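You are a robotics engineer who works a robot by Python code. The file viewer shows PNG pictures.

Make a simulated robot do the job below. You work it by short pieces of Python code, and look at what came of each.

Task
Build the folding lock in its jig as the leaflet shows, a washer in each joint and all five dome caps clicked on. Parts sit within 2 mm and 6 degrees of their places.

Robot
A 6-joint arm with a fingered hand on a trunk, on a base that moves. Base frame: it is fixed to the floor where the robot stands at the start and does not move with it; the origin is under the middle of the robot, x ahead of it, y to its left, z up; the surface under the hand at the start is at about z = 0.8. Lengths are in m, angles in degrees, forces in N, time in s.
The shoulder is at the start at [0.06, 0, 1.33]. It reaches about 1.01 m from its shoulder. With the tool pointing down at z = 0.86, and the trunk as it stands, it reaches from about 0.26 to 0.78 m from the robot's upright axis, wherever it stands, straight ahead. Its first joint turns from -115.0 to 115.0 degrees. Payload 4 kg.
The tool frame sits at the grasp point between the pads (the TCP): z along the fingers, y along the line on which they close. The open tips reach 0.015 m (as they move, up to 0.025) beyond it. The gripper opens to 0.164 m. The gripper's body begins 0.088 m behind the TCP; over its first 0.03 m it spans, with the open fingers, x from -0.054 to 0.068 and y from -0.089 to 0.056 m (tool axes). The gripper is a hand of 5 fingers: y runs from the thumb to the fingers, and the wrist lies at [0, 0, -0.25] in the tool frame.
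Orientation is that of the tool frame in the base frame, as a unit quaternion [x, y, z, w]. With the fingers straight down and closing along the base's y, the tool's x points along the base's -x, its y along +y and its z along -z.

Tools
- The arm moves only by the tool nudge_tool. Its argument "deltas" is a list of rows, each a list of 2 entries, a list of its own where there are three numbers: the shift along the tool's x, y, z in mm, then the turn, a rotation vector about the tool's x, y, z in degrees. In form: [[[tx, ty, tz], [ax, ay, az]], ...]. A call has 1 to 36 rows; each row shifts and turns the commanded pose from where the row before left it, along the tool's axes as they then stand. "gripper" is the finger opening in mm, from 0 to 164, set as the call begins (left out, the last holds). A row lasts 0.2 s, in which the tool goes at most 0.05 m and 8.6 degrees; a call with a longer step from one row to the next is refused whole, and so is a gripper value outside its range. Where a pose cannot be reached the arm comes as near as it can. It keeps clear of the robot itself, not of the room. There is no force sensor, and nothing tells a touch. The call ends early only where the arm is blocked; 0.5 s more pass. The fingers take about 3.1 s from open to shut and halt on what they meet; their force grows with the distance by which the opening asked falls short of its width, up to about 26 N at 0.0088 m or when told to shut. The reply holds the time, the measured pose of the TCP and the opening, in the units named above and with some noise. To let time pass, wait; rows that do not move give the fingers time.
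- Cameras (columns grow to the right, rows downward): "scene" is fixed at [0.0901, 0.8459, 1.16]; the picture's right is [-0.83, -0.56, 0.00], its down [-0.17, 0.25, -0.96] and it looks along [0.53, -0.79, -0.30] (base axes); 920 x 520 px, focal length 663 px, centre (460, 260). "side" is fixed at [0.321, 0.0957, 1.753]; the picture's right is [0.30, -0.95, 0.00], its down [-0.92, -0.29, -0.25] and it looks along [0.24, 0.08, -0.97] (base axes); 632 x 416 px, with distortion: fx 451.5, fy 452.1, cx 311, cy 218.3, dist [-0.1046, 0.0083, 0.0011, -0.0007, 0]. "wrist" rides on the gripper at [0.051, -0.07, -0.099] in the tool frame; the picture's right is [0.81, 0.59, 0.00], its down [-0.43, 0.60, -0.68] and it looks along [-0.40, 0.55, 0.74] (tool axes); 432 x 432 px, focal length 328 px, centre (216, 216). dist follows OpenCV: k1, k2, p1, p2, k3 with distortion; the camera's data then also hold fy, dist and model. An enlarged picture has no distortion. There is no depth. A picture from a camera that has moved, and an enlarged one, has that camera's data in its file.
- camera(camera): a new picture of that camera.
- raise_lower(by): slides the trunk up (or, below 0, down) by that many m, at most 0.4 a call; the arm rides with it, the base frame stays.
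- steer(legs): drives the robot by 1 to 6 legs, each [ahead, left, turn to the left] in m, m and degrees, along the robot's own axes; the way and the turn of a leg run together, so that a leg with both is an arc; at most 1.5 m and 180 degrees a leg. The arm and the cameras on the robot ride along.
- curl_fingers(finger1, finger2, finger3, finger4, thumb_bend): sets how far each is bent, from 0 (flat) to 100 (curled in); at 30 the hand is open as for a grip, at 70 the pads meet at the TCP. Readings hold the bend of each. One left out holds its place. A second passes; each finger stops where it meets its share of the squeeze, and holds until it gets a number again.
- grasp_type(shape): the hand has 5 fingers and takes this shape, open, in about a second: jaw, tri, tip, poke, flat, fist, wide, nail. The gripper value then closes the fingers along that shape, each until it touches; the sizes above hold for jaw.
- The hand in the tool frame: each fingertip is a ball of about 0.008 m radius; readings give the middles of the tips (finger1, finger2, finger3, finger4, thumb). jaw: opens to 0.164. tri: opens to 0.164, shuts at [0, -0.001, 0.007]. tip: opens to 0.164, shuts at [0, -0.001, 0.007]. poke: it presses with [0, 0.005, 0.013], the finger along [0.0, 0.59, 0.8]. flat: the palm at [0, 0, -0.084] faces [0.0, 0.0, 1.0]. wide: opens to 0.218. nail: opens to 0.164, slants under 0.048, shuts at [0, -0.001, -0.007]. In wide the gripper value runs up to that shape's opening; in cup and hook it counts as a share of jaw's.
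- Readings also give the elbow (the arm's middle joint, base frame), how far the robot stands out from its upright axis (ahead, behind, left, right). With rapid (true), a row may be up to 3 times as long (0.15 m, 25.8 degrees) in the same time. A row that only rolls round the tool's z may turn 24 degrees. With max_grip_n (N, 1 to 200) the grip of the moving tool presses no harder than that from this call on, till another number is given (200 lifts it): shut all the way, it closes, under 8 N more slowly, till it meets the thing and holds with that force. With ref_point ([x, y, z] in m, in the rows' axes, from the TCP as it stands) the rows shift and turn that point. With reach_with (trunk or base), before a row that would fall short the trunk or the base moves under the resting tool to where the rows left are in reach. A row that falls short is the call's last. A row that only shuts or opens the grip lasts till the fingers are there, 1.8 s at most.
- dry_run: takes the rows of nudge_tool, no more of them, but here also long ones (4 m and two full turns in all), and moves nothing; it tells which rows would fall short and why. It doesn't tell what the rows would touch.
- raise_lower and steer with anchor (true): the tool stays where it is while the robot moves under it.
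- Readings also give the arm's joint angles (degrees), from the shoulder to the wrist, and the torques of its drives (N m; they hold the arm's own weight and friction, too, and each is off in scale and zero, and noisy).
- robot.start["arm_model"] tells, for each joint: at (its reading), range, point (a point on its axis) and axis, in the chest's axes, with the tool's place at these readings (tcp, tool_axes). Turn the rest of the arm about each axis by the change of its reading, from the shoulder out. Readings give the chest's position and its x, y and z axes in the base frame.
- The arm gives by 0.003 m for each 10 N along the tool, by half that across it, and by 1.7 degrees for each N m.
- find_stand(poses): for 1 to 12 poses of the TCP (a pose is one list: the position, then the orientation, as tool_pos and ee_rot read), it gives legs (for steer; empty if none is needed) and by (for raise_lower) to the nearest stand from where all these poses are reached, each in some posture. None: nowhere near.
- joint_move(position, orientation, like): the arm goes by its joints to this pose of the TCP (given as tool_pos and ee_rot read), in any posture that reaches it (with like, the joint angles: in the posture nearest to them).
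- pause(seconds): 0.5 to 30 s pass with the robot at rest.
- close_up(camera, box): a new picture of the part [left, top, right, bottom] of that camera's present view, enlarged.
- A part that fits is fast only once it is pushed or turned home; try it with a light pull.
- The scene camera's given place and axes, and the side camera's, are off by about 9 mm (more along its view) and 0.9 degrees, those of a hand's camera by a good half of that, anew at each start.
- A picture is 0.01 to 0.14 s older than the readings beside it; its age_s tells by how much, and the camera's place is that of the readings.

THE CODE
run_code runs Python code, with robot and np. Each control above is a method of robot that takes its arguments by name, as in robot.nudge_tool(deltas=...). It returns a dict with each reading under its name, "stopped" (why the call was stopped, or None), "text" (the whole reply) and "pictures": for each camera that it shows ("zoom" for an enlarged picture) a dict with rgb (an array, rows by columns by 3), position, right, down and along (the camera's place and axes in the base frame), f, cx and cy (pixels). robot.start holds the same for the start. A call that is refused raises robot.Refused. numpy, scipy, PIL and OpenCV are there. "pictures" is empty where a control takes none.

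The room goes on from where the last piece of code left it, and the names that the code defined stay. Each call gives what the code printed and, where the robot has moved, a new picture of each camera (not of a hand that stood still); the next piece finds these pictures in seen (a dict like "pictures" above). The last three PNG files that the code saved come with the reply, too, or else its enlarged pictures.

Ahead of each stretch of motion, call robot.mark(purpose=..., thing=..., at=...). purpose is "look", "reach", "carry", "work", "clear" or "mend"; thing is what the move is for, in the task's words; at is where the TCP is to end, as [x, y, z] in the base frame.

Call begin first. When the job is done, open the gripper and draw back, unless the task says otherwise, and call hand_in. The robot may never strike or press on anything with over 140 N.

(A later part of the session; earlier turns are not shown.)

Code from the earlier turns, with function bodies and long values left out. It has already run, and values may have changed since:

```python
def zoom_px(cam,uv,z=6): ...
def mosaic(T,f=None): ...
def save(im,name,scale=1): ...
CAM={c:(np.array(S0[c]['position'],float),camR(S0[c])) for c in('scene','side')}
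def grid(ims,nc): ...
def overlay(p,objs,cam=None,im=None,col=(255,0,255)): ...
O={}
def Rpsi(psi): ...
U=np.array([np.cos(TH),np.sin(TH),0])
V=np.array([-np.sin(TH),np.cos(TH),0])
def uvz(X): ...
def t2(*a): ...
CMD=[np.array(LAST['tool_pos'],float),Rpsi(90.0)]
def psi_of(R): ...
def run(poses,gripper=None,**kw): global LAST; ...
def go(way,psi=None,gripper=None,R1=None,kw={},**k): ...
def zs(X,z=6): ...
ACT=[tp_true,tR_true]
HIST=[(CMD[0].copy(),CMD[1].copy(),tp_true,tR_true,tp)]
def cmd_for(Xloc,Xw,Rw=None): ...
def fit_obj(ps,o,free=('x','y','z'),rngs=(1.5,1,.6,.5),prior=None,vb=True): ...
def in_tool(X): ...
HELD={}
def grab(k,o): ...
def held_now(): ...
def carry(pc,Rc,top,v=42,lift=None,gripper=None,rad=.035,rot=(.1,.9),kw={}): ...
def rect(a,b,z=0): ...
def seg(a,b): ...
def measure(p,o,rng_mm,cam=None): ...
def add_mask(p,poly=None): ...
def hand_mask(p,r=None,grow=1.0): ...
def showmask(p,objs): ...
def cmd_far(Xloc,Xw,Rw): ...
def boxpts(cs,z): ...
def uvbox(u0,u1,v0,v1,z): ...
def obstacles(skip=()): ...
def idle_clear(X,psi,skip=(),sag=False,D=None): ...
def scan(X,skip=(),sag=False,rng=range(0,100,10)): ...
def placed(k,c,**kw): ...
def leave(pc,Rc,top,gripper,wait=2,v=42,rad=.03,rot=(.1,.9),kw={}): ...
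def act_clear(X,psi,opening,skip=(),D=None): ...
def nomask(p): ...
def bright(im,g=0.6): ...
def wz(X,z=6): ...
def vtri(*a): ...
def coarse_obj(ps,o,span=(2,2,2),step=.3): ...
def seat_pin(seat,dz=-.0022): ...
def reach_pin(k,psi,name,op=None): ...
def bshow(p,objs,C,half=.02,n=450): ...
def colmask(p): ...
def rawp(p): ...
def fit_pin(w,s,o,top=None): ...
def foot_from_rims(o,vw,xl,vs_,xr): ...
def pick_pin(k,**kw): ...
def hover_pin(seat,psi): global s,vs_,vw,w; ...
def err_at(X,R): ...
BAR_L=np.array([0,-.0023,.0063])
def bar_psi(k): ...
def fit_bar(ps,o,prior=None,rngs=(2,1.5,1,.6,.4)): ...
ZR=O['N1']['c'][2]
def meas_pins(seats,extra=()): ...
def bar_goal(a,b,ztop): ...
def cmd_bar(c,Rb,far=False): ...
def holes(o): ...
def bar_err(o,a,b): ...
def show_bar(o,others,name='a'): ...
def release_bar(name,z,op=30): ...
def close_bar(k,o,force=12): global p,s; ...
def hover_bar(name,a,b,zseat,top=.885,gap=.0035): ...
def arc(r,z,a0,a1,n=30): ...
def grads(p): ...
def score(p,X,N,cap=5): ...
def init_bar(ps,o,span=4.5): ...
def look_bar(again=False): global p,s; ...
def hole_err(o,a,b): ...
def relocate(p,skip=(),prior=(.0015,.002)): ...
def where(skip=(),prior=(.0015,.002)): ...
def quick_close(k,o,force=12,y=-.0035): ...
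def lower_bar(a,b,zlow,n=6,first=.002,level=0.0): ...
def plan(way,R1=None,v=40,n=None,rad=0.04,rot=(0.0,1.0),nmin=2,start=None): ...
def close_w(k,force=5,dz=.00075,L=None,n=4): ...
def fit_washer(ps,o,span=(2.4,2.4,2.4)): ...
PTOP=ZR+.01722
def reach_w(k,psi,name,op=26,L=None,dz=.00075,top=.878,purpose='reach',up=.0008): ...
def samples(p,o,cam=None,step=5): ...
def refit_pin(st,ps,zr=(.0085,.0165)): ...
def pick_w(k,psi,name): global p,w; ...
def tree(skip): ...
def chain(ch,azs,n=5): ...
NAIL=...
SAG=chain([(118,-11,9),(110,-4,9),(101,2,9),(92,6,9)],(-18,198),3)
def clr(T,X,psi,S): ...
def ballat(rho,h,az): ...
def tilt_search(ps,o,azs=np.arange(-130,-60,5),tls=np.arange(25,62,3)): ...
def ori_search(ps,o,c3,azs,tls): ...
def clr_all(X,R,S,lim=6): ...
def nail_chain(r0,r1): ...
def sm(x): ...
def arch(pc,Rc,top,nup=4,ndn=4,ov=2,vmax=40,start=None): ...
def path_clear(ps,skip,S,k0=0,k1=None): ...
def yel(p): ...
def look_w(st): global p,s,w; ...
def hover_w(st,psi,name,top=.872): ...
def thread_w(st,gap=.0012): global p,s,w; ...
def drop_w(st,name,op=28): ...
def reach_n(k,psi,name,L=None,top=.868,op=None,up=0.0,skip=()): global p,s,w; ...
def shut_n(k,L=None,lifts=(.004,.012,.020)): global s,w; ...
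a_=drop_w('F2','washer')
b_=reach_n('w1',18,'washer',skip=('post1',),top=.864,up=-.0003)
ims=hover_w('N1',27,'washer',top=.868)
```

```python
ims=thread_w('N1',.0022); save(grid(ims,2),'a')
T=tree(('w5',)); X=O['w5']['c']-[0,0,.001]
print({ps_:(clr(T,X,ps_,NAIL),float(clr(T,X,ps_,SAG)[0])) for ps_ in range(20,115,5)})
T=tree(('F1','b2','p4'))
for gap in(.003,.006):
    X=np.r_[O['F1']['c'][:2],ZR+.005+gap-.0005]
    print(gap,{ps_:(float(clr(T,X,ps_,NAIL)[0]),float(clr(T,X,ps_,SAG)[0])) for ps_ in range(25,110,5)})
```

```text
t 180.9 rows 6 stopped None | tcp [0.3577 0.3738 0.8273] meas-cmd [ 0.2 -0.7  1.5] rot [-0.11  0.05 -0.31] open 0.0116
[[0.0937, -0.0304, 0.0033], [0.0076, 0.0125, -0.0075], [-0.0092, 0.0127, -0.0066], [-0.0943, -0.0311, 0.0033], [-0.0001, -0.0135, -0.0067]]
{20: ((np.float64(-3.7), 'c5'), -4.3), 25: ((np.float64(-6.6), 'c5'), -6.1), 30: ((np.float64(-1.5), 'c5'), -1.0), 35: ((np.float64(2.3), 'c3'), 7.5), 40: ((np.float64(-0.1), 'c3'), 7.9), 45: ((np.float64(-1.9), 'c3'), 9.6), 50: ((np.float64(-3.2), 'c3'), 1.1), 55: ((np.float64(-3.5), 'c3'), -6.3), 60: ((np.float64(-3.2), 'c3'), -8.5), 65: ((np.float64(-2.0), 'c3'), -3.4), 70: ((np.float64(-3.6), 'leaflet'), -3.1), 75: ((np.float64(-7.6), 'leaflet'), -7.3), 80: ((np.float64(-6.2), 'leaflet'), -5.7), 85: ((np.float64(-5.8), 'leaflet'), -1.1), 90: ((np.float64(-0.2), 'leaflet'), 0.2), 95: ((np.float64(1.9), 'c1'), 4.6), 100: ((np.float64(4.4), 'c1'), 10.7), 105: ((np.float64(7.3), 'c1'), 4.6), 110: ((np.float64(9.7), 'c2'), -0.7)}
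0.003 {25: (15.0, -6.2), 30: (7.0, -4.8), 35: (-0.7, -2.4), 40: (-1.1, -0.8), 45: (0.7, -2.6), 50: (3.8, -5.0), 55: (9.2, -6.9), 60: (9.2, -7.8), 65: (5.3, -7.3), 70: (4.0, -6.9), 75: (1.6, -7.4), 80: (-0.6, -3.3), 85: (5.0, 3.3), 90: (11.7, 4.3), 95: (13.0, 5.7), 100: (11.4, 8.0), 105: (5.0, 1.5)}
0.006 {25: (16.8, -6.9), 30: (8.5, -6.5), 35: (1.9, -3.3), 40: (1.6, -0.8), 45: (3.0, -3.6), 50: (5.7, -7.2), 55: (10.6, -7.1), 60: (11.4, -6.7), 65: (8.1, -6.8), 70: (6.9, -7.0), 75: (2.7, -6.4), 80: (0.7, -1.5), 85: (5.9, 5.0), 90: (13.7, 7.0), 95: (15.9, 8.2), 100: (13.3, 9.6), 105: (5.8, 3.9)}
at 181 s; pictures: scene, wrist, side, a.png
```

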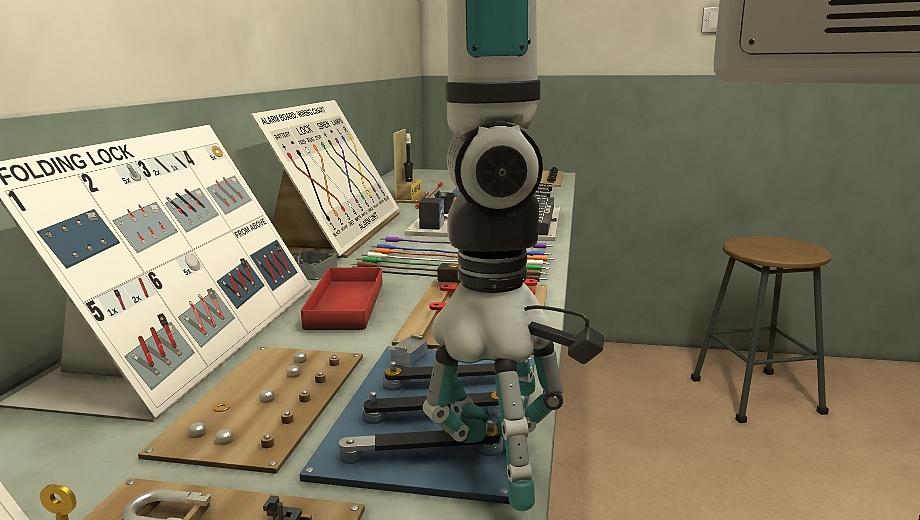

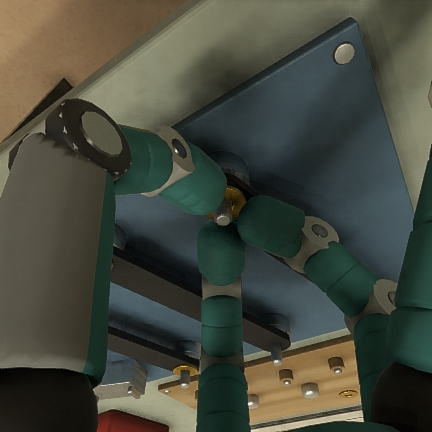

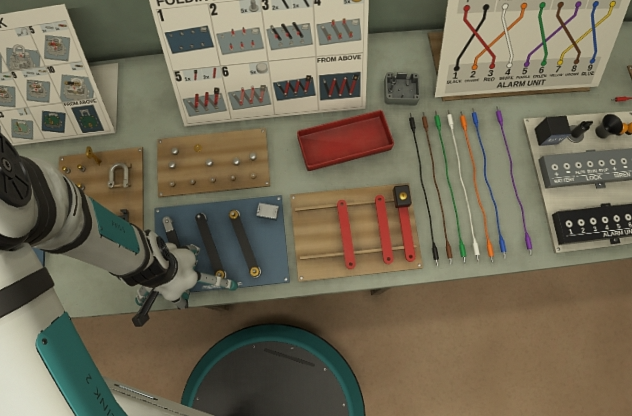

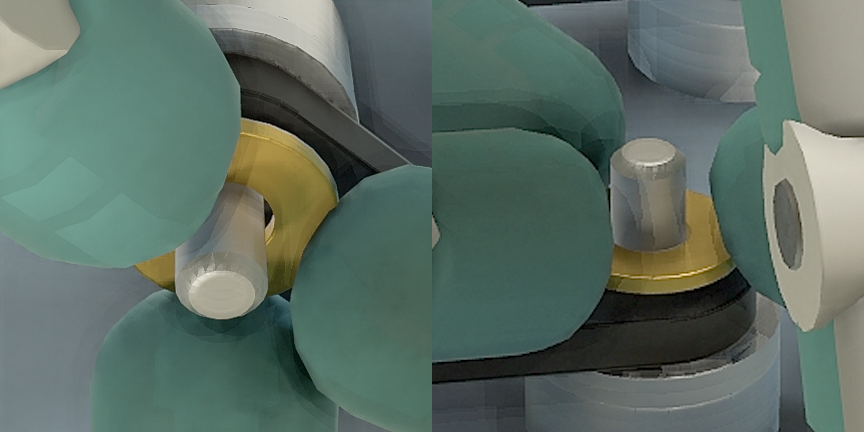

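```python
a_=drop_w('N1','washer')
b_=reach_n('w5',34.5,'washer',top=.864,up=.0012)
save(grid(a_+b_,4),'a')
```

```text
t 182.4 rows 1 stopped None | tcp [0.3577 0.3737 0.8274] meas-cmd [ 0.2 -0.8  1.6] rot [-0.11  0.05 -0.31] open 0.0277
[[0.1125, -0.0365, -0.01], [0.0126, 0.0183, -0.008], [-0.0129, 0.018, -0.0072], [-0.1125, -0.036, -0.0096], [-0.0003, -0.0222, -0.0076]]
path (np.float64(13.0), 'leaflet')
t 185.8 rows 15 stopped None | tcp [0.6403 0.4549 0.808 ] meas-cmd [-1.  -2.7  1. ] rot [-0.16 -0.03 -0.35] open 0.0278
[[0.1134, -0.0377, -0.0115], [0.0126, 0.0183, -0.008], [-0.0129, 0.018, -0.0072], [-0.1128, -0.0374, -0.0108], [-0.0003, -0.0222, -0.0076]] [-0.33, -27.53, 0.85, -6.38, 0.17, -0.04, -0.02]
localize: n 6 med mm 0.09 shift [ 0.4104 -0.0064 -0.0062] [ 0.1001 -0.0159  0.0154]
tool [0.6386 0.4575 0.8049] act-cmd [-2.67 -0.14 -2.08] rot [-0.06 -0.05 -0.33] act-read [-1.72  2.59 -3.09]
in tool [ 1.9688  0.0807 -0.0052]
at 186 s; pictures: scene, wrist, side, a.png
```

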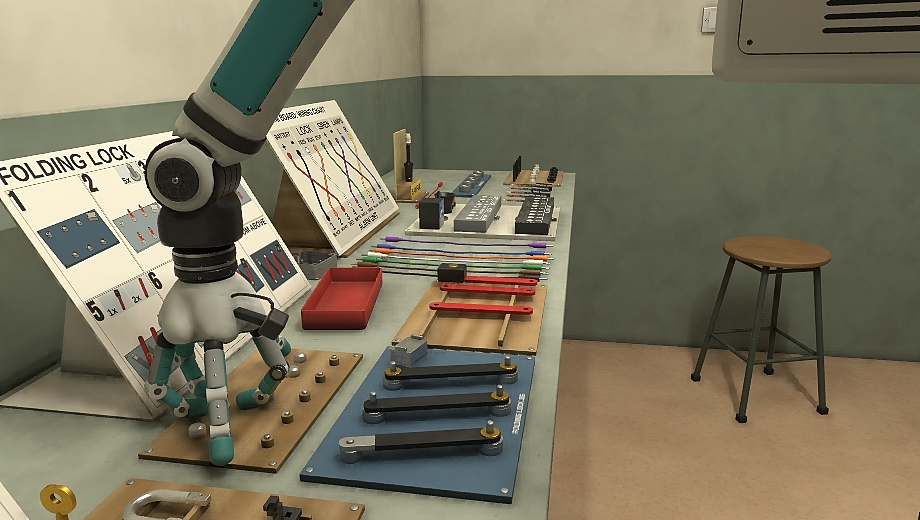

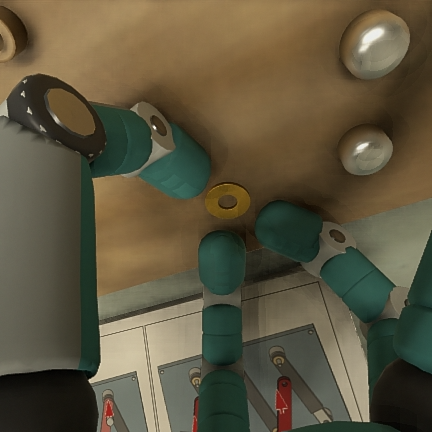

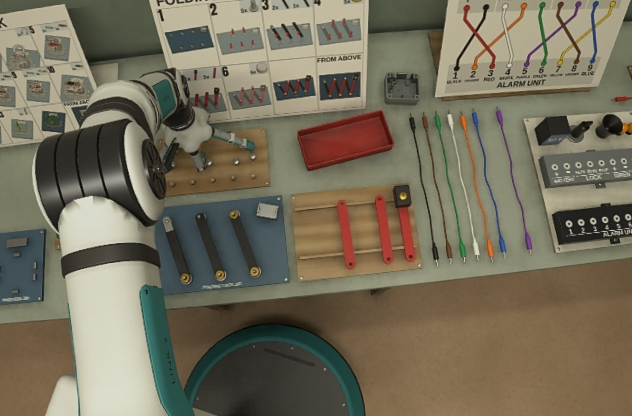

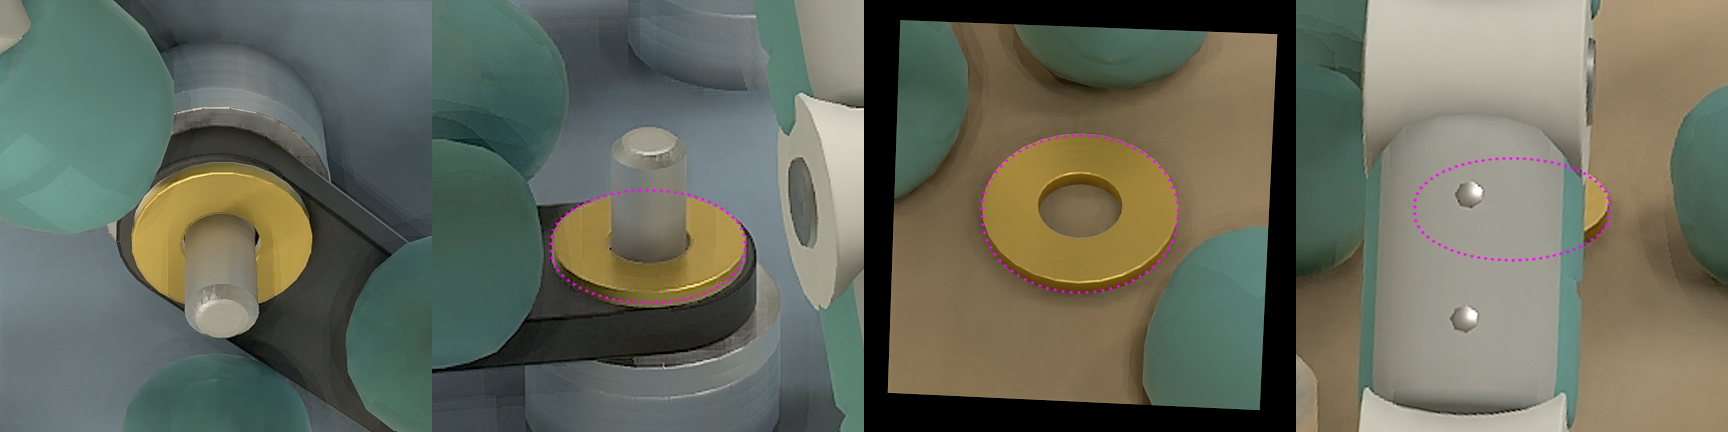

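```python
pc,Rc=cmd_for(np.array([0.0002,-.0006,-.0020]),O['w5']['c']); mid=pc.copy(); mid[2]=CMD[0][2]
r=run([(mid,CMD[1].copy()),(pc,CMD[1].copy())]); p=where(); print(in_tool(O['w5']['c'])*1e3,r['joint torques']); del HIST[-1]
L=in_tool(O['w5']['c']); assert L[2]<-.0004 and np.linalg.norm(L[:2]-[0,-.0007])<.0013
save(grid(shut_n('w5',L=L),3),'a')
```

```text
t 186.3 rows 2 stopped None | tcp [0.6394 0.4575 0.8051] meas-cmd [-1.4 -2.   0.1] rot [-0.16 -0.03 -0.35] open 0.0279
localize: n 6 med mm 0.089 shift [ 0.1779 -0.2394  0.113 ] [ 0.1275 -0.0614 -0.0045]
tool [0.6381 0.4594 0.8039] act-cmd [-2.72 -0.06 -1.14] rot [-0.03 -0.1  -0.35] act-read [-1.29  1.91 -1.24]
[ 0.1092 -0.6037 -1.0568] [0.38, -25.3, 0.74, -6.54, 0.07, -0.09, 0.08]
t 187.4 rows 3 stopped None | tcp [0.6406 0.457  0.8062] meas-cmd [-0.2 -2.5  1.2] rot [-0.16 -0.03 -0.35] open 0.0124
[[0.112, -0.0354, -0.0103], [0.0089, 0.0111, -0.0071], [-0.0079, 0.0121, -0.0084], [-0.1125, -0.0362, -0.0097], [0.0, -0.0142, -0.0081]] [-0.45, -24.16, 1.06, -5.72, 0.18, 0.22, -0.01]
t 188.5 rows 3 stopped None | tcp [0.6408 0.4587 0.825 ] meas-cmd [-0.  -0.8  0. ] rot [-0.16 -0.03 -0.35] open 0.012
[[0.1013, -0.0329, -0.0015], [0.0081, 0.0102, -0.0086], [-0.008, 0.0115, -0.0079], [-0.096, -0.0298, 0.0007], [0.0003, -0.0153, -0.0072]]
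at 189 s; pictures: scene, wrist, side, a.png
```

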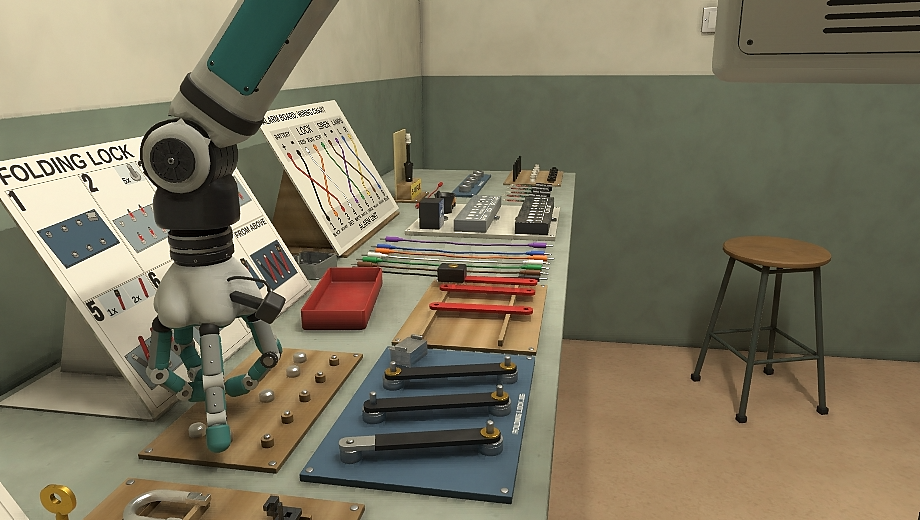

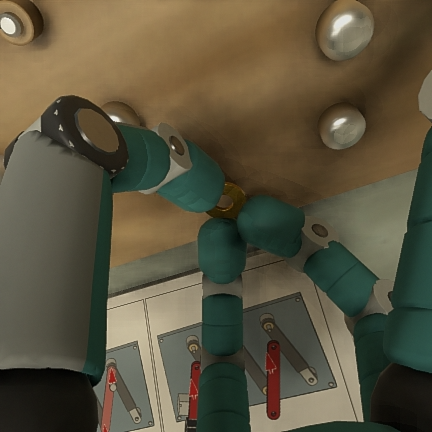

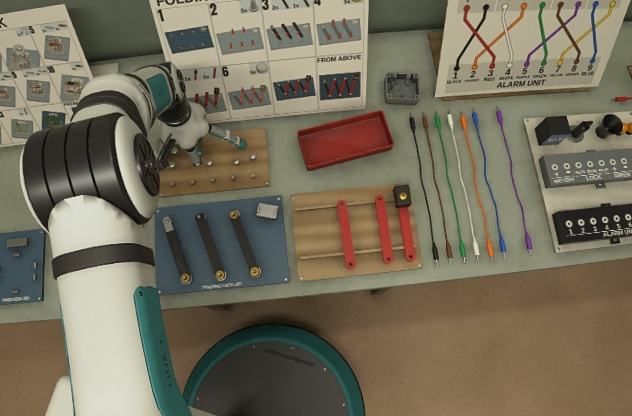

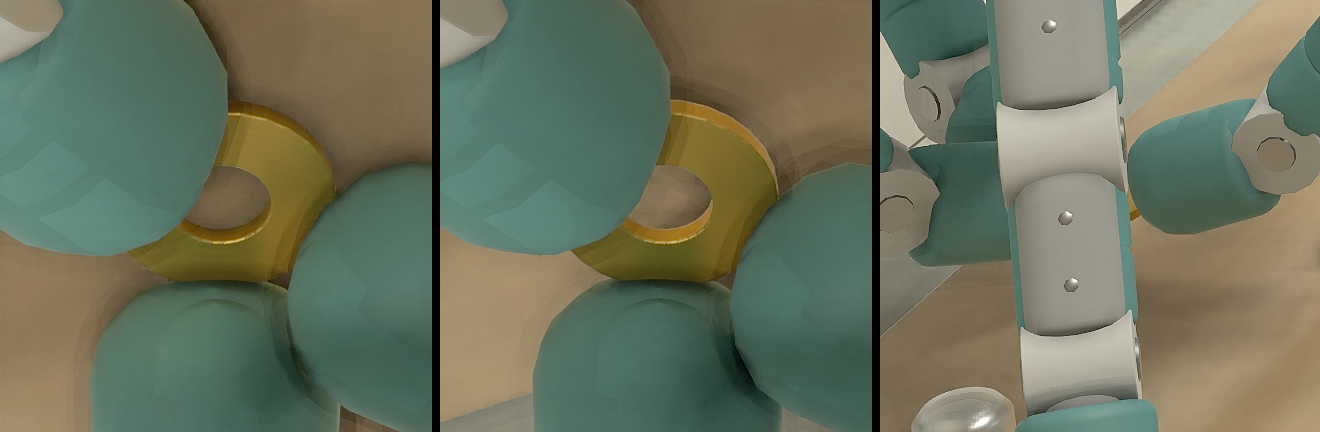

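```python
p=where(); O['w5']['t']='washerh'; o=held_now(); w=wz(o['c'],6)
o=coarse_obj([colmask(w)],dict(o,rx=0,ry=0),span=(2,2,0),step=.2); o=fit_obj([colmask(w)],o,free=('x','y','rx','ry'),rngs=(.6,.4,.3)); print(in_tool(o['c'])*1e3); grab('w5',o)
pin=O['p4']['c']; pc,Rc=cmd_far(HELD['L'],np.r_[pin[:2],PTOP+.0035],Rpsi(90))
a=CMD[0].copy(); a[2]=.868; b=pc.copy(); b[2]=.868
ps=plan([a,b,pc],Rc,rad=.025,rot=(.12,.94),v=38)
def leaf_gap(ps,S):
    g=9
    for q,R in ps:
        P_=q+S[:,:3]@R.T; uu=P_@U; vv=P_@V; m=(vv<.21)&(vv>-.23)
        if m.any(): g=min(g,((.841+(P_[m,2]-.8345)*.56-uu[m])*.87-S[m,3]).min())
    return round(g*1e3,1)
print(len(ps),path_clear(ps,('w5','p4'),SAG),path_clear(ps,('w5','p4'),NAIL),leaf_gap(ps,SAG),leaf_gap(ps,NAIL))
robot.mark(purpose='carry',thing='washer',at=(pc-[0,0,.014]).round(4).tolist())
r=run(ps); print(r['fingertips'])
p=where(); o=held_now(); s=zs(o['c']); w=wz(o['c']-[0,0,.002],5); pin=O['p4']
o2=fit_obj([colmask(w)],o,free=('x','y','rx','ry'),rngs=(.6,.4,.3)); print(in_tool(o2['c'])*1e3,(o2['c']-pin['c'])*1e3)
save(grid([bshow(q,ob,o['c']-[0,0,.003],n=480) for ob in([o2,pin],[]) for q in(w,s)],4),'a')
```

```text
localize: n 6 med mm 0.127 shift [ 0.5252  0.045  -0.7632] [ 0.1527 -0.0365  0.0122]
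tool [0.638  0.4602 0.8228] act-cmd [-2.81  0.72 -2.15] rot [-0.01 -0.07 -0.34] act-read [-2.77  1.5  -2.15]
fit washerh ('x', 'y', 'rx', 'ry') moved [ 0.06  0.1   1.99 -1.73] sd [0.04 0.04 0.92 0.54] [(83, 0.041)]
[ 0.6644 -0.8945 -0.3427]
13 (np.float64(8.2), 'c2') (np.float64(14.0), 'b2') 56.6 15.9
t 191.5 rows 13 stopped None | tcp [0.4857 0.3886 0.8429] meas-cmd [-2.6 -0.8  1.6] rot [-0.18  0.2  -0.33] open 0.0123
[[0.1013, -0.0329, -0.0015], [0.0094, 0.0117, -0.0065], [-0.0085, 0.0128, -0.0075], [-0.0937, -0.0309, 0.0034], [-0.0005, -0.014, -0.0079]]
localize: n 18 med mm 0.113 shift [ 0.1561 -0.4091  0.3797] [0.1096 0.1558 0.0692]
tool [0.4839 0.3905 0.8403] act-cmd [-4.41  1.15 -1.  ] rot [-0.08  0.35 -0.26] act-read [-1.8   1.94 -2.55]
fit washerh ('x', 'y', 'rx', 'ry') moved [-0.18  0.71 -2.96 -2.66] sd [0.04 0.05 1.08 0.9 ] [(60, 0.054)]
[ 0.8538 -0.1824 -0.3426] [-0.3832 -0.6193 24.6181]
at 192 s; pictures: scene, wrist, side, a.png
```

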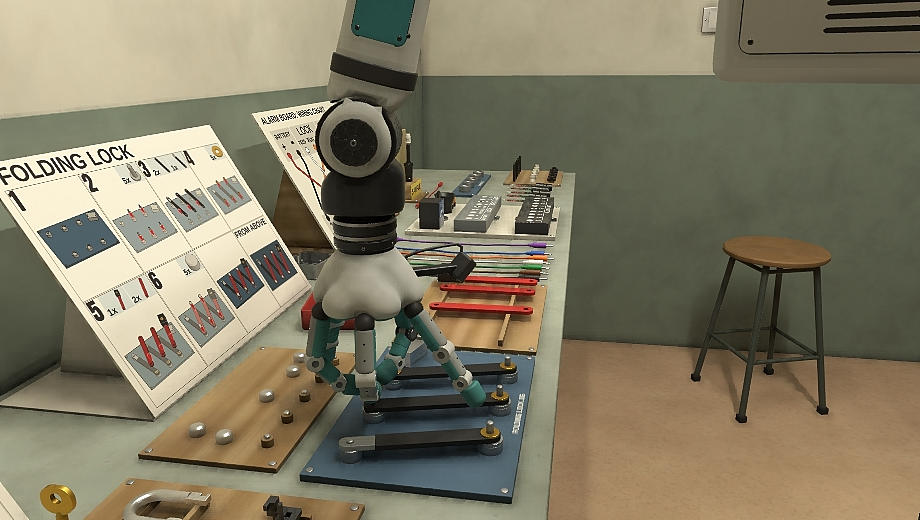

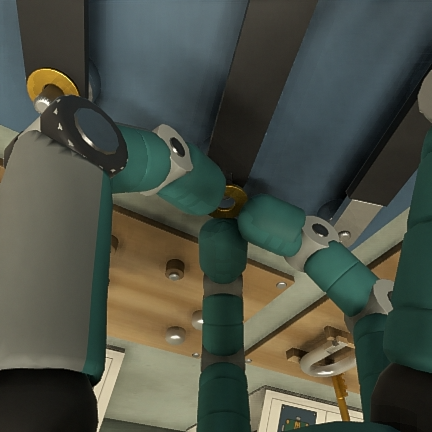

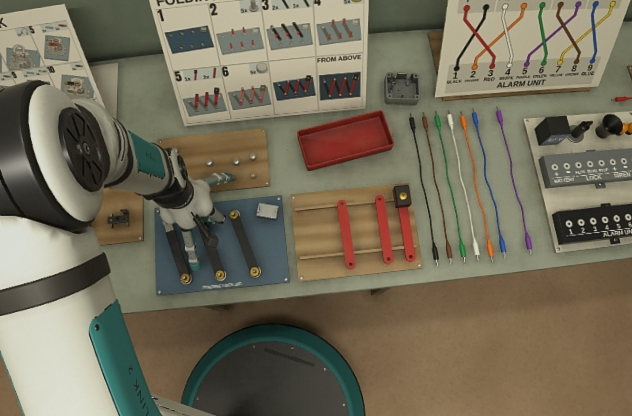

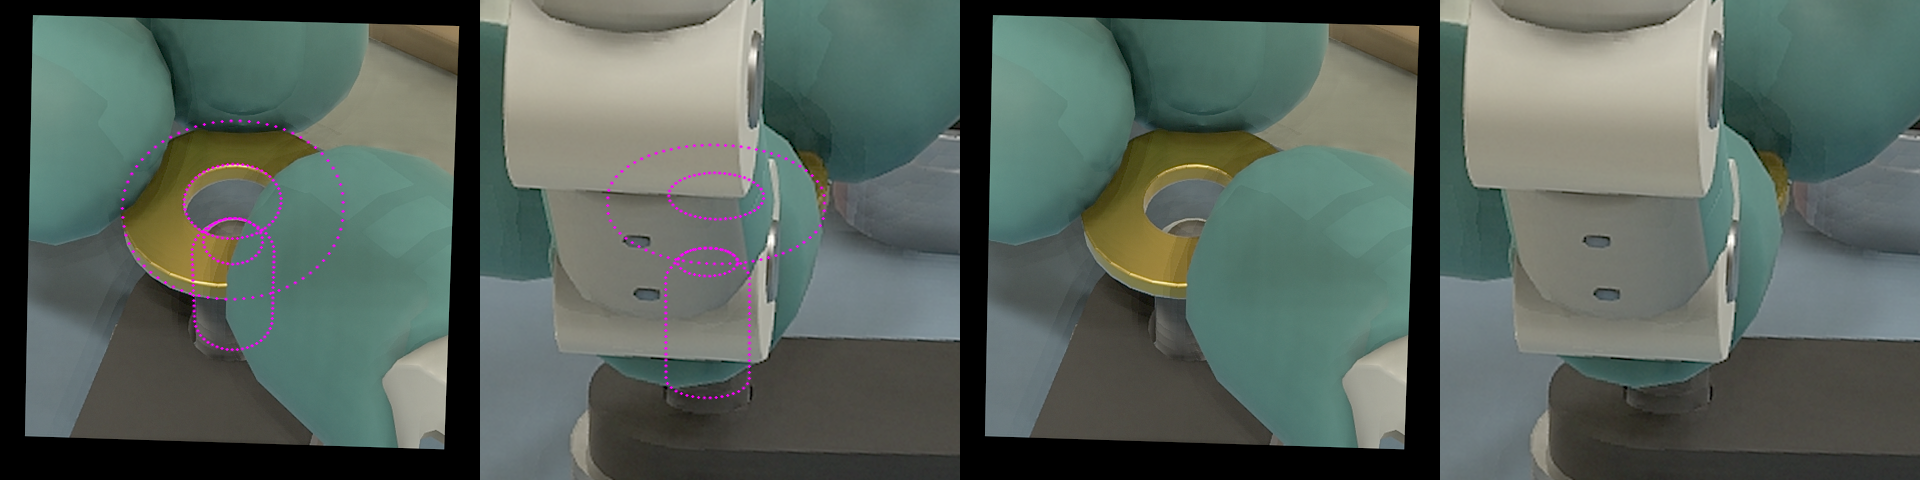

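```python
d=CAM[w['cam']][0]-o2['c']; d/=np.linalg.norm(d); o2['c']=o2['c']+d*.0003; grab('w5',o2)
ims=thread_w('F1',.0028); save(grid(ims,2),'a')
```

```text
t 192.9 rows 6 stopped None | tcp [0.4867 0.3891 0.8299] meas-cmd [-2.1 -1.1  2.8] rot [-0.18  0.2  -0.33] open 0.0123
[[0.1013, -0.0329, -0.0015], [0.0094, 0.0117, -0.0065], [-0.008, 0.0107, -0.0071], [-0.0937, -0.0309, 0.0034], [-0.0005, -0.014, -0.0079]]
at 193 s; pictures: scene, wrist, side, a.png
```

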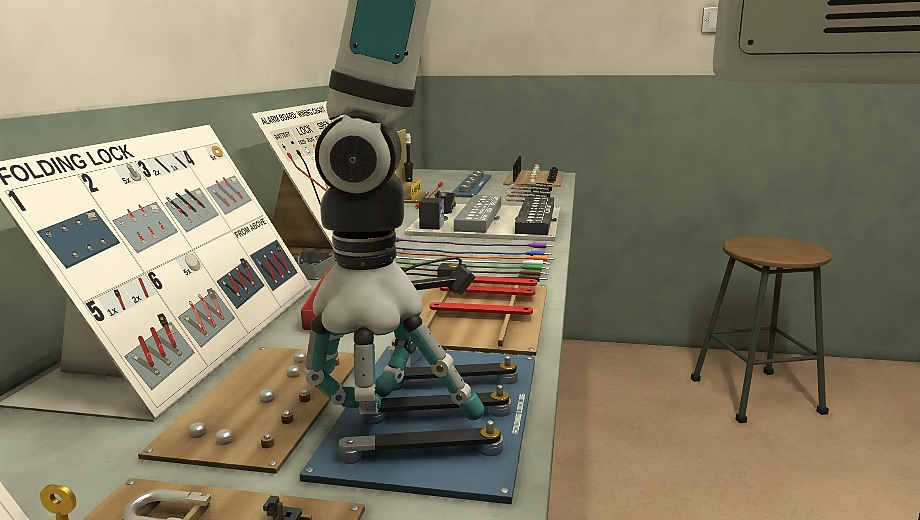

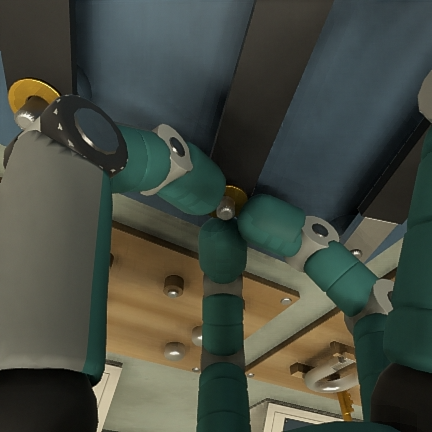

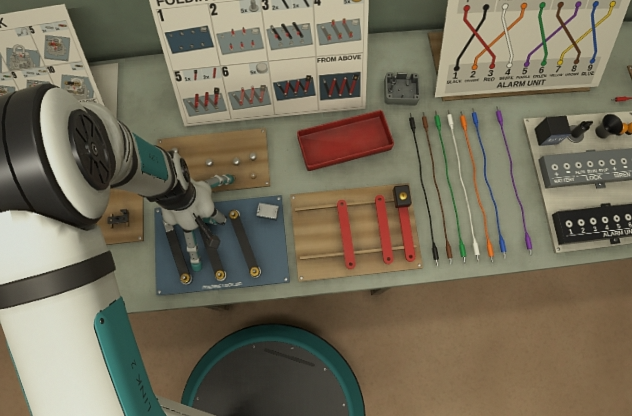

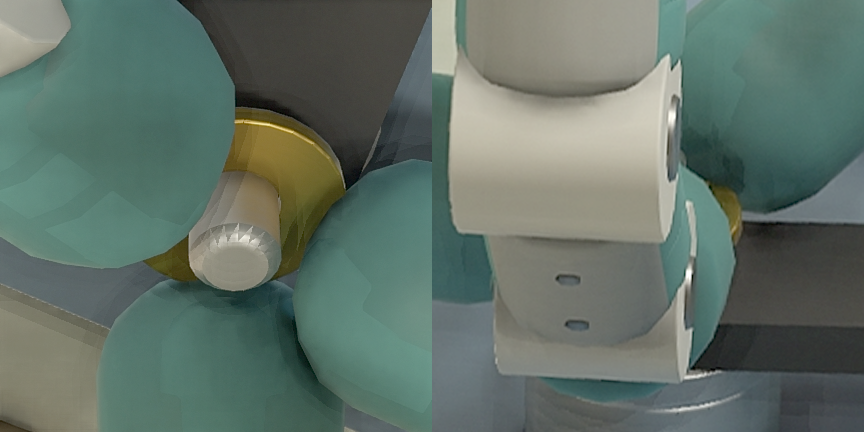

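```python
a_=drop_w('F1','washer')
print(BAR_L)
for k in('b3','b5'):
    X=O[k]['c']+[0,0,-.0015+.0063]; print(k,bar_psi(k),idle_clear(X,bar_psi(k),skip=(k,)),idle_clear(X,bar_psi(k),skip=(k,),sag=True),act_clear(X,bar_psi(k),30,skip=(k,)))
for a,b in(('p1','p4'),('p2','p5')):
    for up in(0,.002,.003,.004,.005):
        c,Rb=bar_goal(O[a]['c'],O[b]['c'],ZR+.0115+up); psi=np.degrees(np.arctan2(Rb[1,0],Rb[0,0]))+90
        X=c+[0,0,-.0015+.0063]-Rpsi(psi)@np.array([0,-.0035+.0011,0])
        print(a,up,round(psi,1),idle_clear(X,psi,sag=True),act_clear(X,psi,19),act_clear(X,psi,27))
save(grid(a_,2),'a')
```

```text
t 194.4 rows 1 stopped None | tcp [0.4867 0.3892 0.83  ] meas-cmd [-2.1 -1.   2.9] rot [-0.18  0.2  -0.33] open 0.0281
[[0.1118, -0.0363, -0.0112], [0.0131, 0.0178, -0.0067], [-0.013, 0.018, -0.0064], [-0.1095, -0.0363, -0.0079], [-0.0001, -0.0221, -0.0068]]
[ 0.     -0.0023  0.0063]
b3 114.13589906529052 (39, 'b5') (33, 'b5') (25, 'b5')
b5 112.8638366969277 (12, 'lockbody') (9, 'lockbody') (27, 'lockbody')
p1 0 97.0 (14, 'b1') (-3, 'b1') (-4, 'b1')
p1 0.002 97.0 (14, 'b1') (-1, 'b1') (-2, 'b1')
p1 0.003 97.0 (15, 'b1') (0, 'b1') (-1, 'b1')
p1 0.004 97.0 (15, 'b1') (1, 'b1') (0, 'b1')
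p1 0.005 97.0 (15, 'b1') (2, 'b1') (1, 'b1')
p2 0 96.9 (10, 'cradle') (-2, 'b2') (-4, 'b2')
p2 0.002 96.9 (11, 'cradle') (0, 'b2') (-2, 'b2')
p2 0.003 96.9 (11, 'cradle') (0, 'b2') (-1, 'b2')
p2 0.004 96.9 (11, 'cradle') (1, 'b2') (0, 'b2')
p2 0.005 96.9 (12, 'cradle') (2, 'b2') (1, 'b2')
at 194 s; pictures: scene, wrist, side, a.png
```

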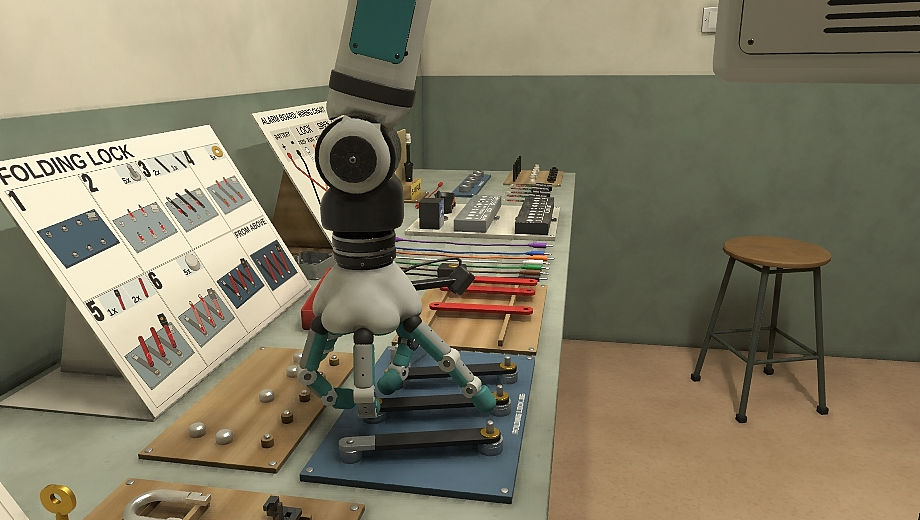

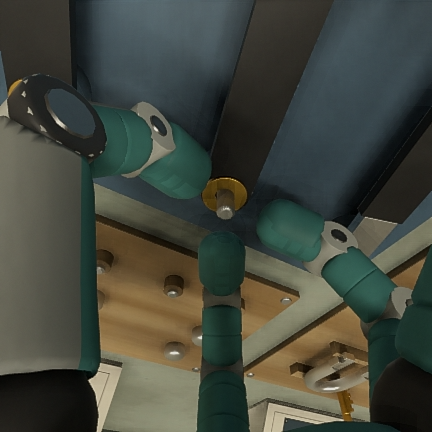

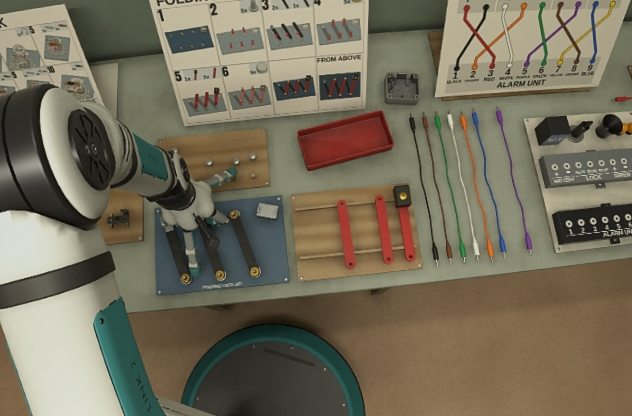

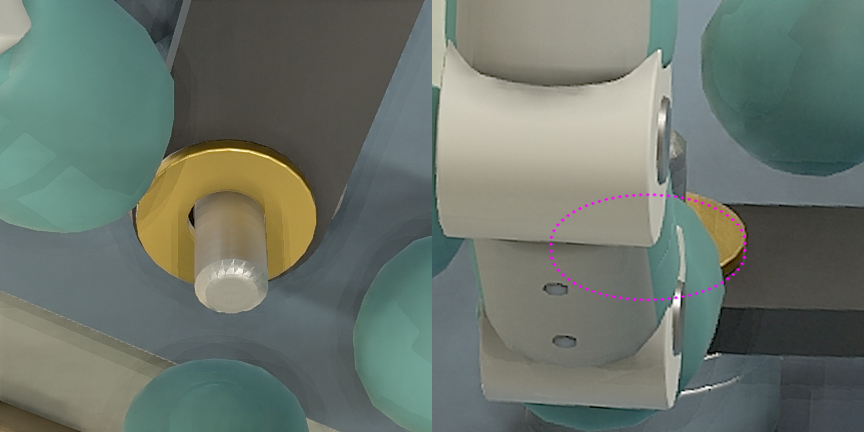

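```python
k='b3'; pc,Rc=cmd_far(BAR_L,O[k]['c']-[0,0,.0015-.0005],Rpsi(bar_psi(k)))
robot.mark(purpose='reach',thing='red bar',at=pc.round(4).tolist())
a=CMD[0].copy(); a[2]=.878; dxy=(pc-a)*[1,1,0]; dxy/=np.linalg.norm(dxy)
r=go([a,a+dxy*.02],rad=.02,n=4)
r=robot.grasp_type(shape='tip'); LAST=r; print(r['stopped'],r['fingertips'])
b=pc.copy(); b[2]=.878
r=go([b,pc],R1=Rc,n=17,rad=.035,rot=(0.0,.8),gripper=30,kw=dict(max_grip_n=12)); print(r['fingertips'])
p=where(); o=O[k]; s=mosaic([zs(h) for h in holes(o)]+[zs(o['c'])]); o=fit_bar([p,s],o,rngs=(1.5,1,.6,.4))
print(in_tool(o['c']-[0,0,.0015])*1e3, psi_of(ACT[1]),np.degrees(o['yaw'])+90); show_bar(o,[])
```

```text
t 195.7 rows 4 stopped None | tcp [0.4904 0.3699 0.8794] meas-cmd [-2.  -0.6  1.4] rot [-0.18  0.2  -0.33] open 0.0281
None [[0.1133, -0.0373, -0.0108], [0.052, 0.0712, 0.008], [-0.0522, 0.0718, 0.0071], [-0.1095, -0.035, -0.0082], [-0.0005, -0.0877, 0.0075]]
t 200.6 rows 17 stopped None | tcp [0.5441 0.0821 0.8316] meas-cmd [-0.7 -3.4  5.6] rot [ 0.09 -0.12 -0.51] open 0.0301
[[0.1124, -0.0368, -0.0111], [0.0106, 0.0136, 0.0037], [-0.0087, 0.0134, 0.0031], [-0.1133, -0.0362, -0.0115], [-0.0005, -0.0233, 0.0058]]
localize: n 28 med mm 0.19 shift [ 2.9362 -0.8812  1.2626] [-0.0602  0.3451  0.3304]
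BAD FIX [0.5426 0.0888 0.8276] act-cmd [-2.15  3.35  1.65] rot [ 0.03  0.22 -0.18] act-read [-1.48  6.74 -3.98]
Traceback (most recent call last):
  File "code115", line 8, in <module>
    p=where(); o=O[k]; s=mosaic([zs(h) for h in holes(o)]+[zs(o['c'])]); o=fit_bar([p,s],o,rngs=(1.5,1,.6,.4))
  File "code56", line 15, in where
    relocate(p,skip,prior); return p
    ~~~~~~~~^^^^^^^^^^^^^^
  File "code56", line 12, in relocate
    assert not bad
           ^^^^^^^
AssertionError
at 201 s; pictures: scene, wrist, side, 1448_zoom.png, 1449_zoom.png, 1450_zoom.png
```

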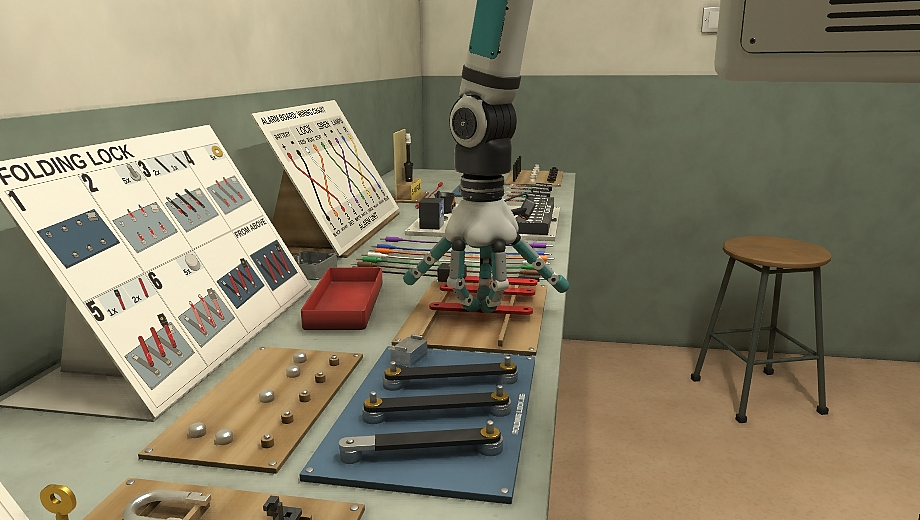

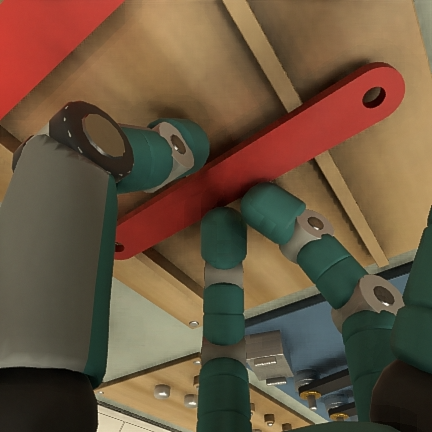

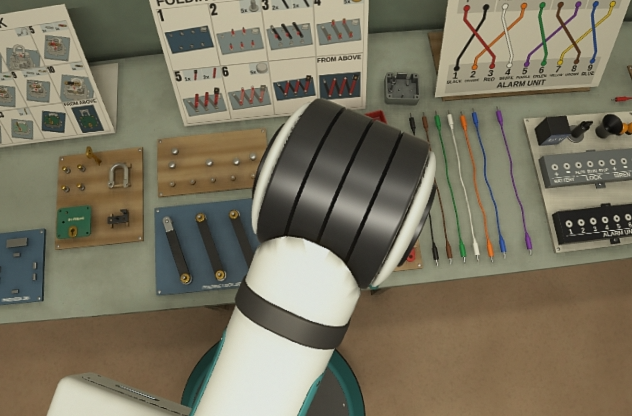

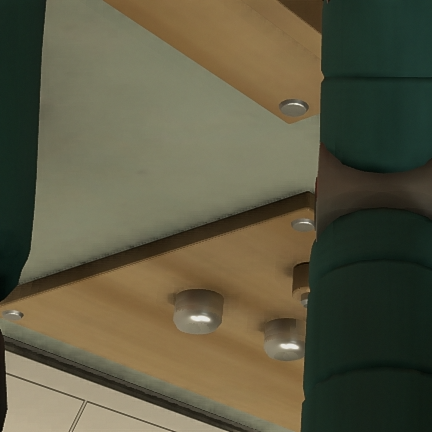

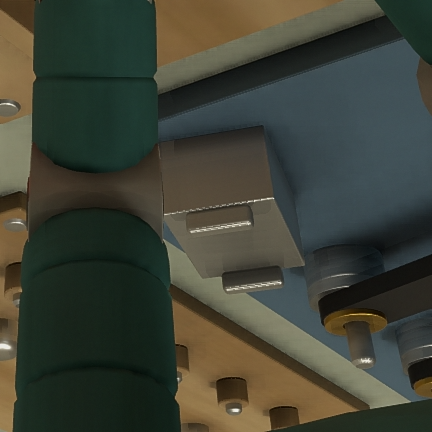

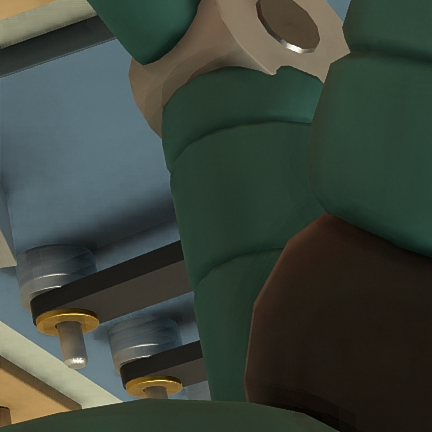

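```python
print(LAST['text'])
s=zs(O['b3']['c'],6); w=zoom_px('wrist',(222,190),3)
save(grid([bright(overlay(s,[O['b3']])),bright(w)],2),'a')
print(uvz(CMD[0]),uvz(O['b3']['c']))
for h in HIST[-30:]: print([np.round(x,4) if not (hasattr(x,'shape') and x.ndim==2) else round(psi_of(x),1) for x in h][:4])
```

```text
t: 200.6
tool_pos: [0.5441, 0.0821, 0.8316]
ee_rot: [-0.205, 0.979, 0.001, 0.003]
opening: 0.0301
shape: tip
bend: [0.0, 68.0, 68.0, 0.0, 63.0]
fingertips: [[0.1124, -0.0368, -0.0111], [0.0106, 0.0136, 0.0037], [-0.0087, 0.0134, 0.0031], [-0.1133, -0.0362, -0.0115], [-0.0005, -0.0233, 0.0058]]
joint angles: [7.4, 60.9, 0.0, 106.1, 1.2, 12.8, -122.4]
joint torques: [-1.66, -15.8, 0.91, -1.2, 0.31, 0.13, 0.05]
elbow: [0.4139, 0.0958, 1.4689]
joints allow a turn about the tool's z of: [290.0, -50.0]
trunk travel left (down, up): [-0.858, 0.132]
robot x, y, heading: [0.0298, 0.1391, 0.2]
stands out: [0.644, 0.332, 0.314, 0.313]
chest position: [0.0311, 0.1409, 1.3299]
chest axes: [[1.0, -0.0003, -0.001], [0.0003, 1.0, -0.0004], [0.001, 0.0004, 1.0]]
[ 0.5351 -0.1332  0.826 ] [ 0.5322 -0.1323  0.819 ]
[array([0.5752, 0.0548, 0.8267]), np.float64(112.9), array([0.5713, 0.0571, 0.8255]), np.float64(112.8)]
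[array([0.5755, 0.054 , 0.8247]), np.float64(112.9), array([0.5717, 0.0563, 0.8235]), np.float64(112.8)]
[array([0.4616, 0.2826, 0.8503]), np.float64(129.1), array([0.4575, 0.2847, 0.8487]), np.float64(129.1)]
[array([0.4607, 0.2822, 0.83  ]), np.float64(129.1), array([0.4555, 0.2841, 0.8282]), np.float64(129.0)]
[array([0.4607, 0.2822, 0.83  ]), np.float64(129.1), array([0.4554, 0.2843, 0.8277]), np.float64(129.1)]
[array([0.6146, 0.315 , 0.8246]), np.float64(24.0), array([0.611 , 0.3163, 0.8223]), np.float64(23.9)]
[array([0.614 , 0.3148, 0.8219]), np.float64(24.0), array([0.6115, 0.3165, 0.8204]), np.float64(24.3)]
[array([0.6128, 0.3143, 0.8321]), np.float64(24.0), array([0.609 , 0.3155, 0.8304]), np.float64(24.3)]
[array([0.4149, 0.2399, 0.847 ]), np.float64(42.0), array([0.4112, 0.2408, 0.8449]), np.float64(41.9)]
[array([0.5965, 0.3562, 0.8218]), np.float64(26.9), array([0.5931, 0.3574, 0.8198]), np.float64(27.1)]
[array([0.5965, 0.3562, 0.8338]), np.float64(26.9), array([0.593 , 0.3573, 0.8312]), np.float64(27.1)]
[array([0.5965, 0.3562, 0.8688]), np.float64(26.9), array([0.5938, 0.3573, 0.8665]), np.float64(27.1)]
[array([0.6337, 0.3672, 0.835 ]), np.float64(35.9), array([0.6307, 0.3694, 0.8341]), np.float64(35.7)]
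[array([0.6408, 0.372 , 0.8325]), np.float64(35.9), array([0.6376, 0.374 , 0.8309]), np.float64(35.7)]
[array([0.6479, 0.3681, 0.8217]), np.float64(35.9), array([0.6442, 0.3701, 0.8197]), np.float64(35.7)]
[array([0.611 , 0.3407, 0.825 ]), np.float64(134.8), array([0.6067, 0.343 , 0.8237]), np.float64(135.0)]
[array([0.61  , 0.3432, 0.8093]), np.float64(138.9), array([0.6055, 0.345 , 0.8077]), np.float64(139.3)]
[array([0.6202, 0.3336, 0.8085]), np.float64(138.9), array([0.6152, 0.3351, 0.8066]), np.float64(139.1)]
[array([0.6072, 0.3464, 0.8215]), np.float64(29.9), array([0.6048, 0.3471, 0.8208]), np.float64(30.1)]
[array([0.6062, 0.3472, 0.806 ]), np.float64(31.1), array([0.6033, 0.349 , 0.8046]), np.float64(31.2)]
[array([0.6066, 0.3464, 0.8242]), np.float64(31.1), array([0.6047, 0.3477, 0.8223]), np.float64(31.1)]
[array([0.3873, 0.3091, 0.8394]), np.float64(52.0), array([0.3835, 0.3107, 0.8396]), np.float64(52.2)]
[array([0.3862, 0.3083, 0.8245]), np.float64(52.0), array([0.3822, 0.3093, 0.8238]), np.float64(52.2)]
[array([0.5605, 0.4399, 0.8142]), np.float64(20.9), array([0.5573, 0.4409, 0.8129]), np.float64(21.0)]
[array([0.5143, 0.3234, 0.8408]), np.float64(32.9), array([0.5113, 0.3238, 0.8383]), np.float64(33.0)]
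[array([0.5433, 0.4816, 0.8134]), np.float64(17.9), array([0.5397, 0.4833, 0.813 ]), np.float64(18.1)]
[array([0.3588, 0.3748, 0.8395]), np.float64(27.0), array([0.3559, 0.3752, 0.8387]), np.float64(26.8)]
[array([0.6413, 0.4576, 0.807 ]), np.float64(34.4), array([0.6386, 0.4575, 0.8049]), np.float64(34.1)]
[array([0.6408, 0.4595, 0.825 ]), np.float64(34.4), array([0.638 , 0.4602, 0.8228]), np.float64(34.1)]
[array([0.4883, 0.3894, 0.8413]), np.float64(89.9), array([0.4839, 0.3905, 0.8403]), np.float64(89.6)]
at 201 s; pictures: a.png
```

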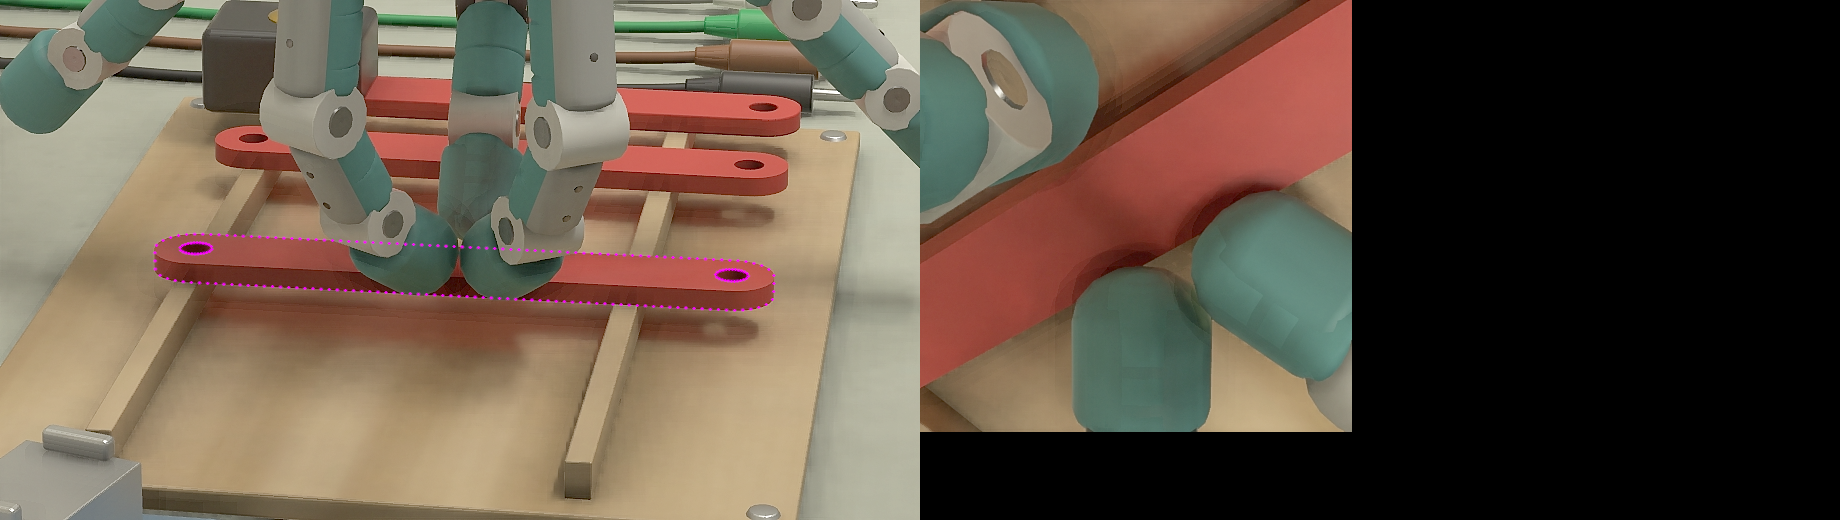

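```python
robot.mark(purpose='mend',thing='red bar',at=CMD[0].round(4).tolist())
r=go([CMD[0]+[0,0,.007]],n=2,gripper=38); print(r['fingertips'])
p=where(); o=O['b3']; s=mosaic([zs(h) for h in holes(o)]+[zs(o['c'])]); o=fit_bar([p,s],o,rngs=(1.5,1,.6,.4))
print(in_tool(o['c']-[0,0,.0015])*1e3, psi_of(ACT[1]),np.degrees(o['yaw'])+90); show_bar(o,[])
```

```text
t 201.5 rows 2 stopped None | tcp [0.5419 0.0833 0.8319] meas-cmd [-2.9 -2.2 -1.1] rot [ 0.07 -0.01 -0.51] open 0.039
[[0.1124, -0.0352, -0.0105], [0.0176, 0.0242, 0.0069], [-0.0162, 0.0234, 0.0075], [-0.1133, -0.0362, -0.0115], [0.0005, -0.0267, 0.0064]]
localize: n 32 med mm 0.159 shift [0.7114 0.2384 0.6511] [-0.0967  0.1077  0.1363]
tool [0.5399 0.0862 0.831 ] act-cmd [-4.88  0.74 -1.96] rot [-0.03  0.1  -0.37] act-read [-2.02  2.93 -0.89]
fit bar ('x', 'y', 'z', 'yaw', 'rx', 'ry') moved [-0.32  0.12 -0.1   0.05  0.26  0.12] sd [0.05 0.04 0.03 0.04 0.22 0.1 ] [(183, 0.041), (170, 0.043)]
 in tool [-1.   -1.42 12.13] yaw 24.18 pitch -0.01 roll 0.28
[-1.     -1.42   13.6289] 113.78975841209288 114.18151451108258
at 201 s; pictures: scene, wrist, side, a.png
```

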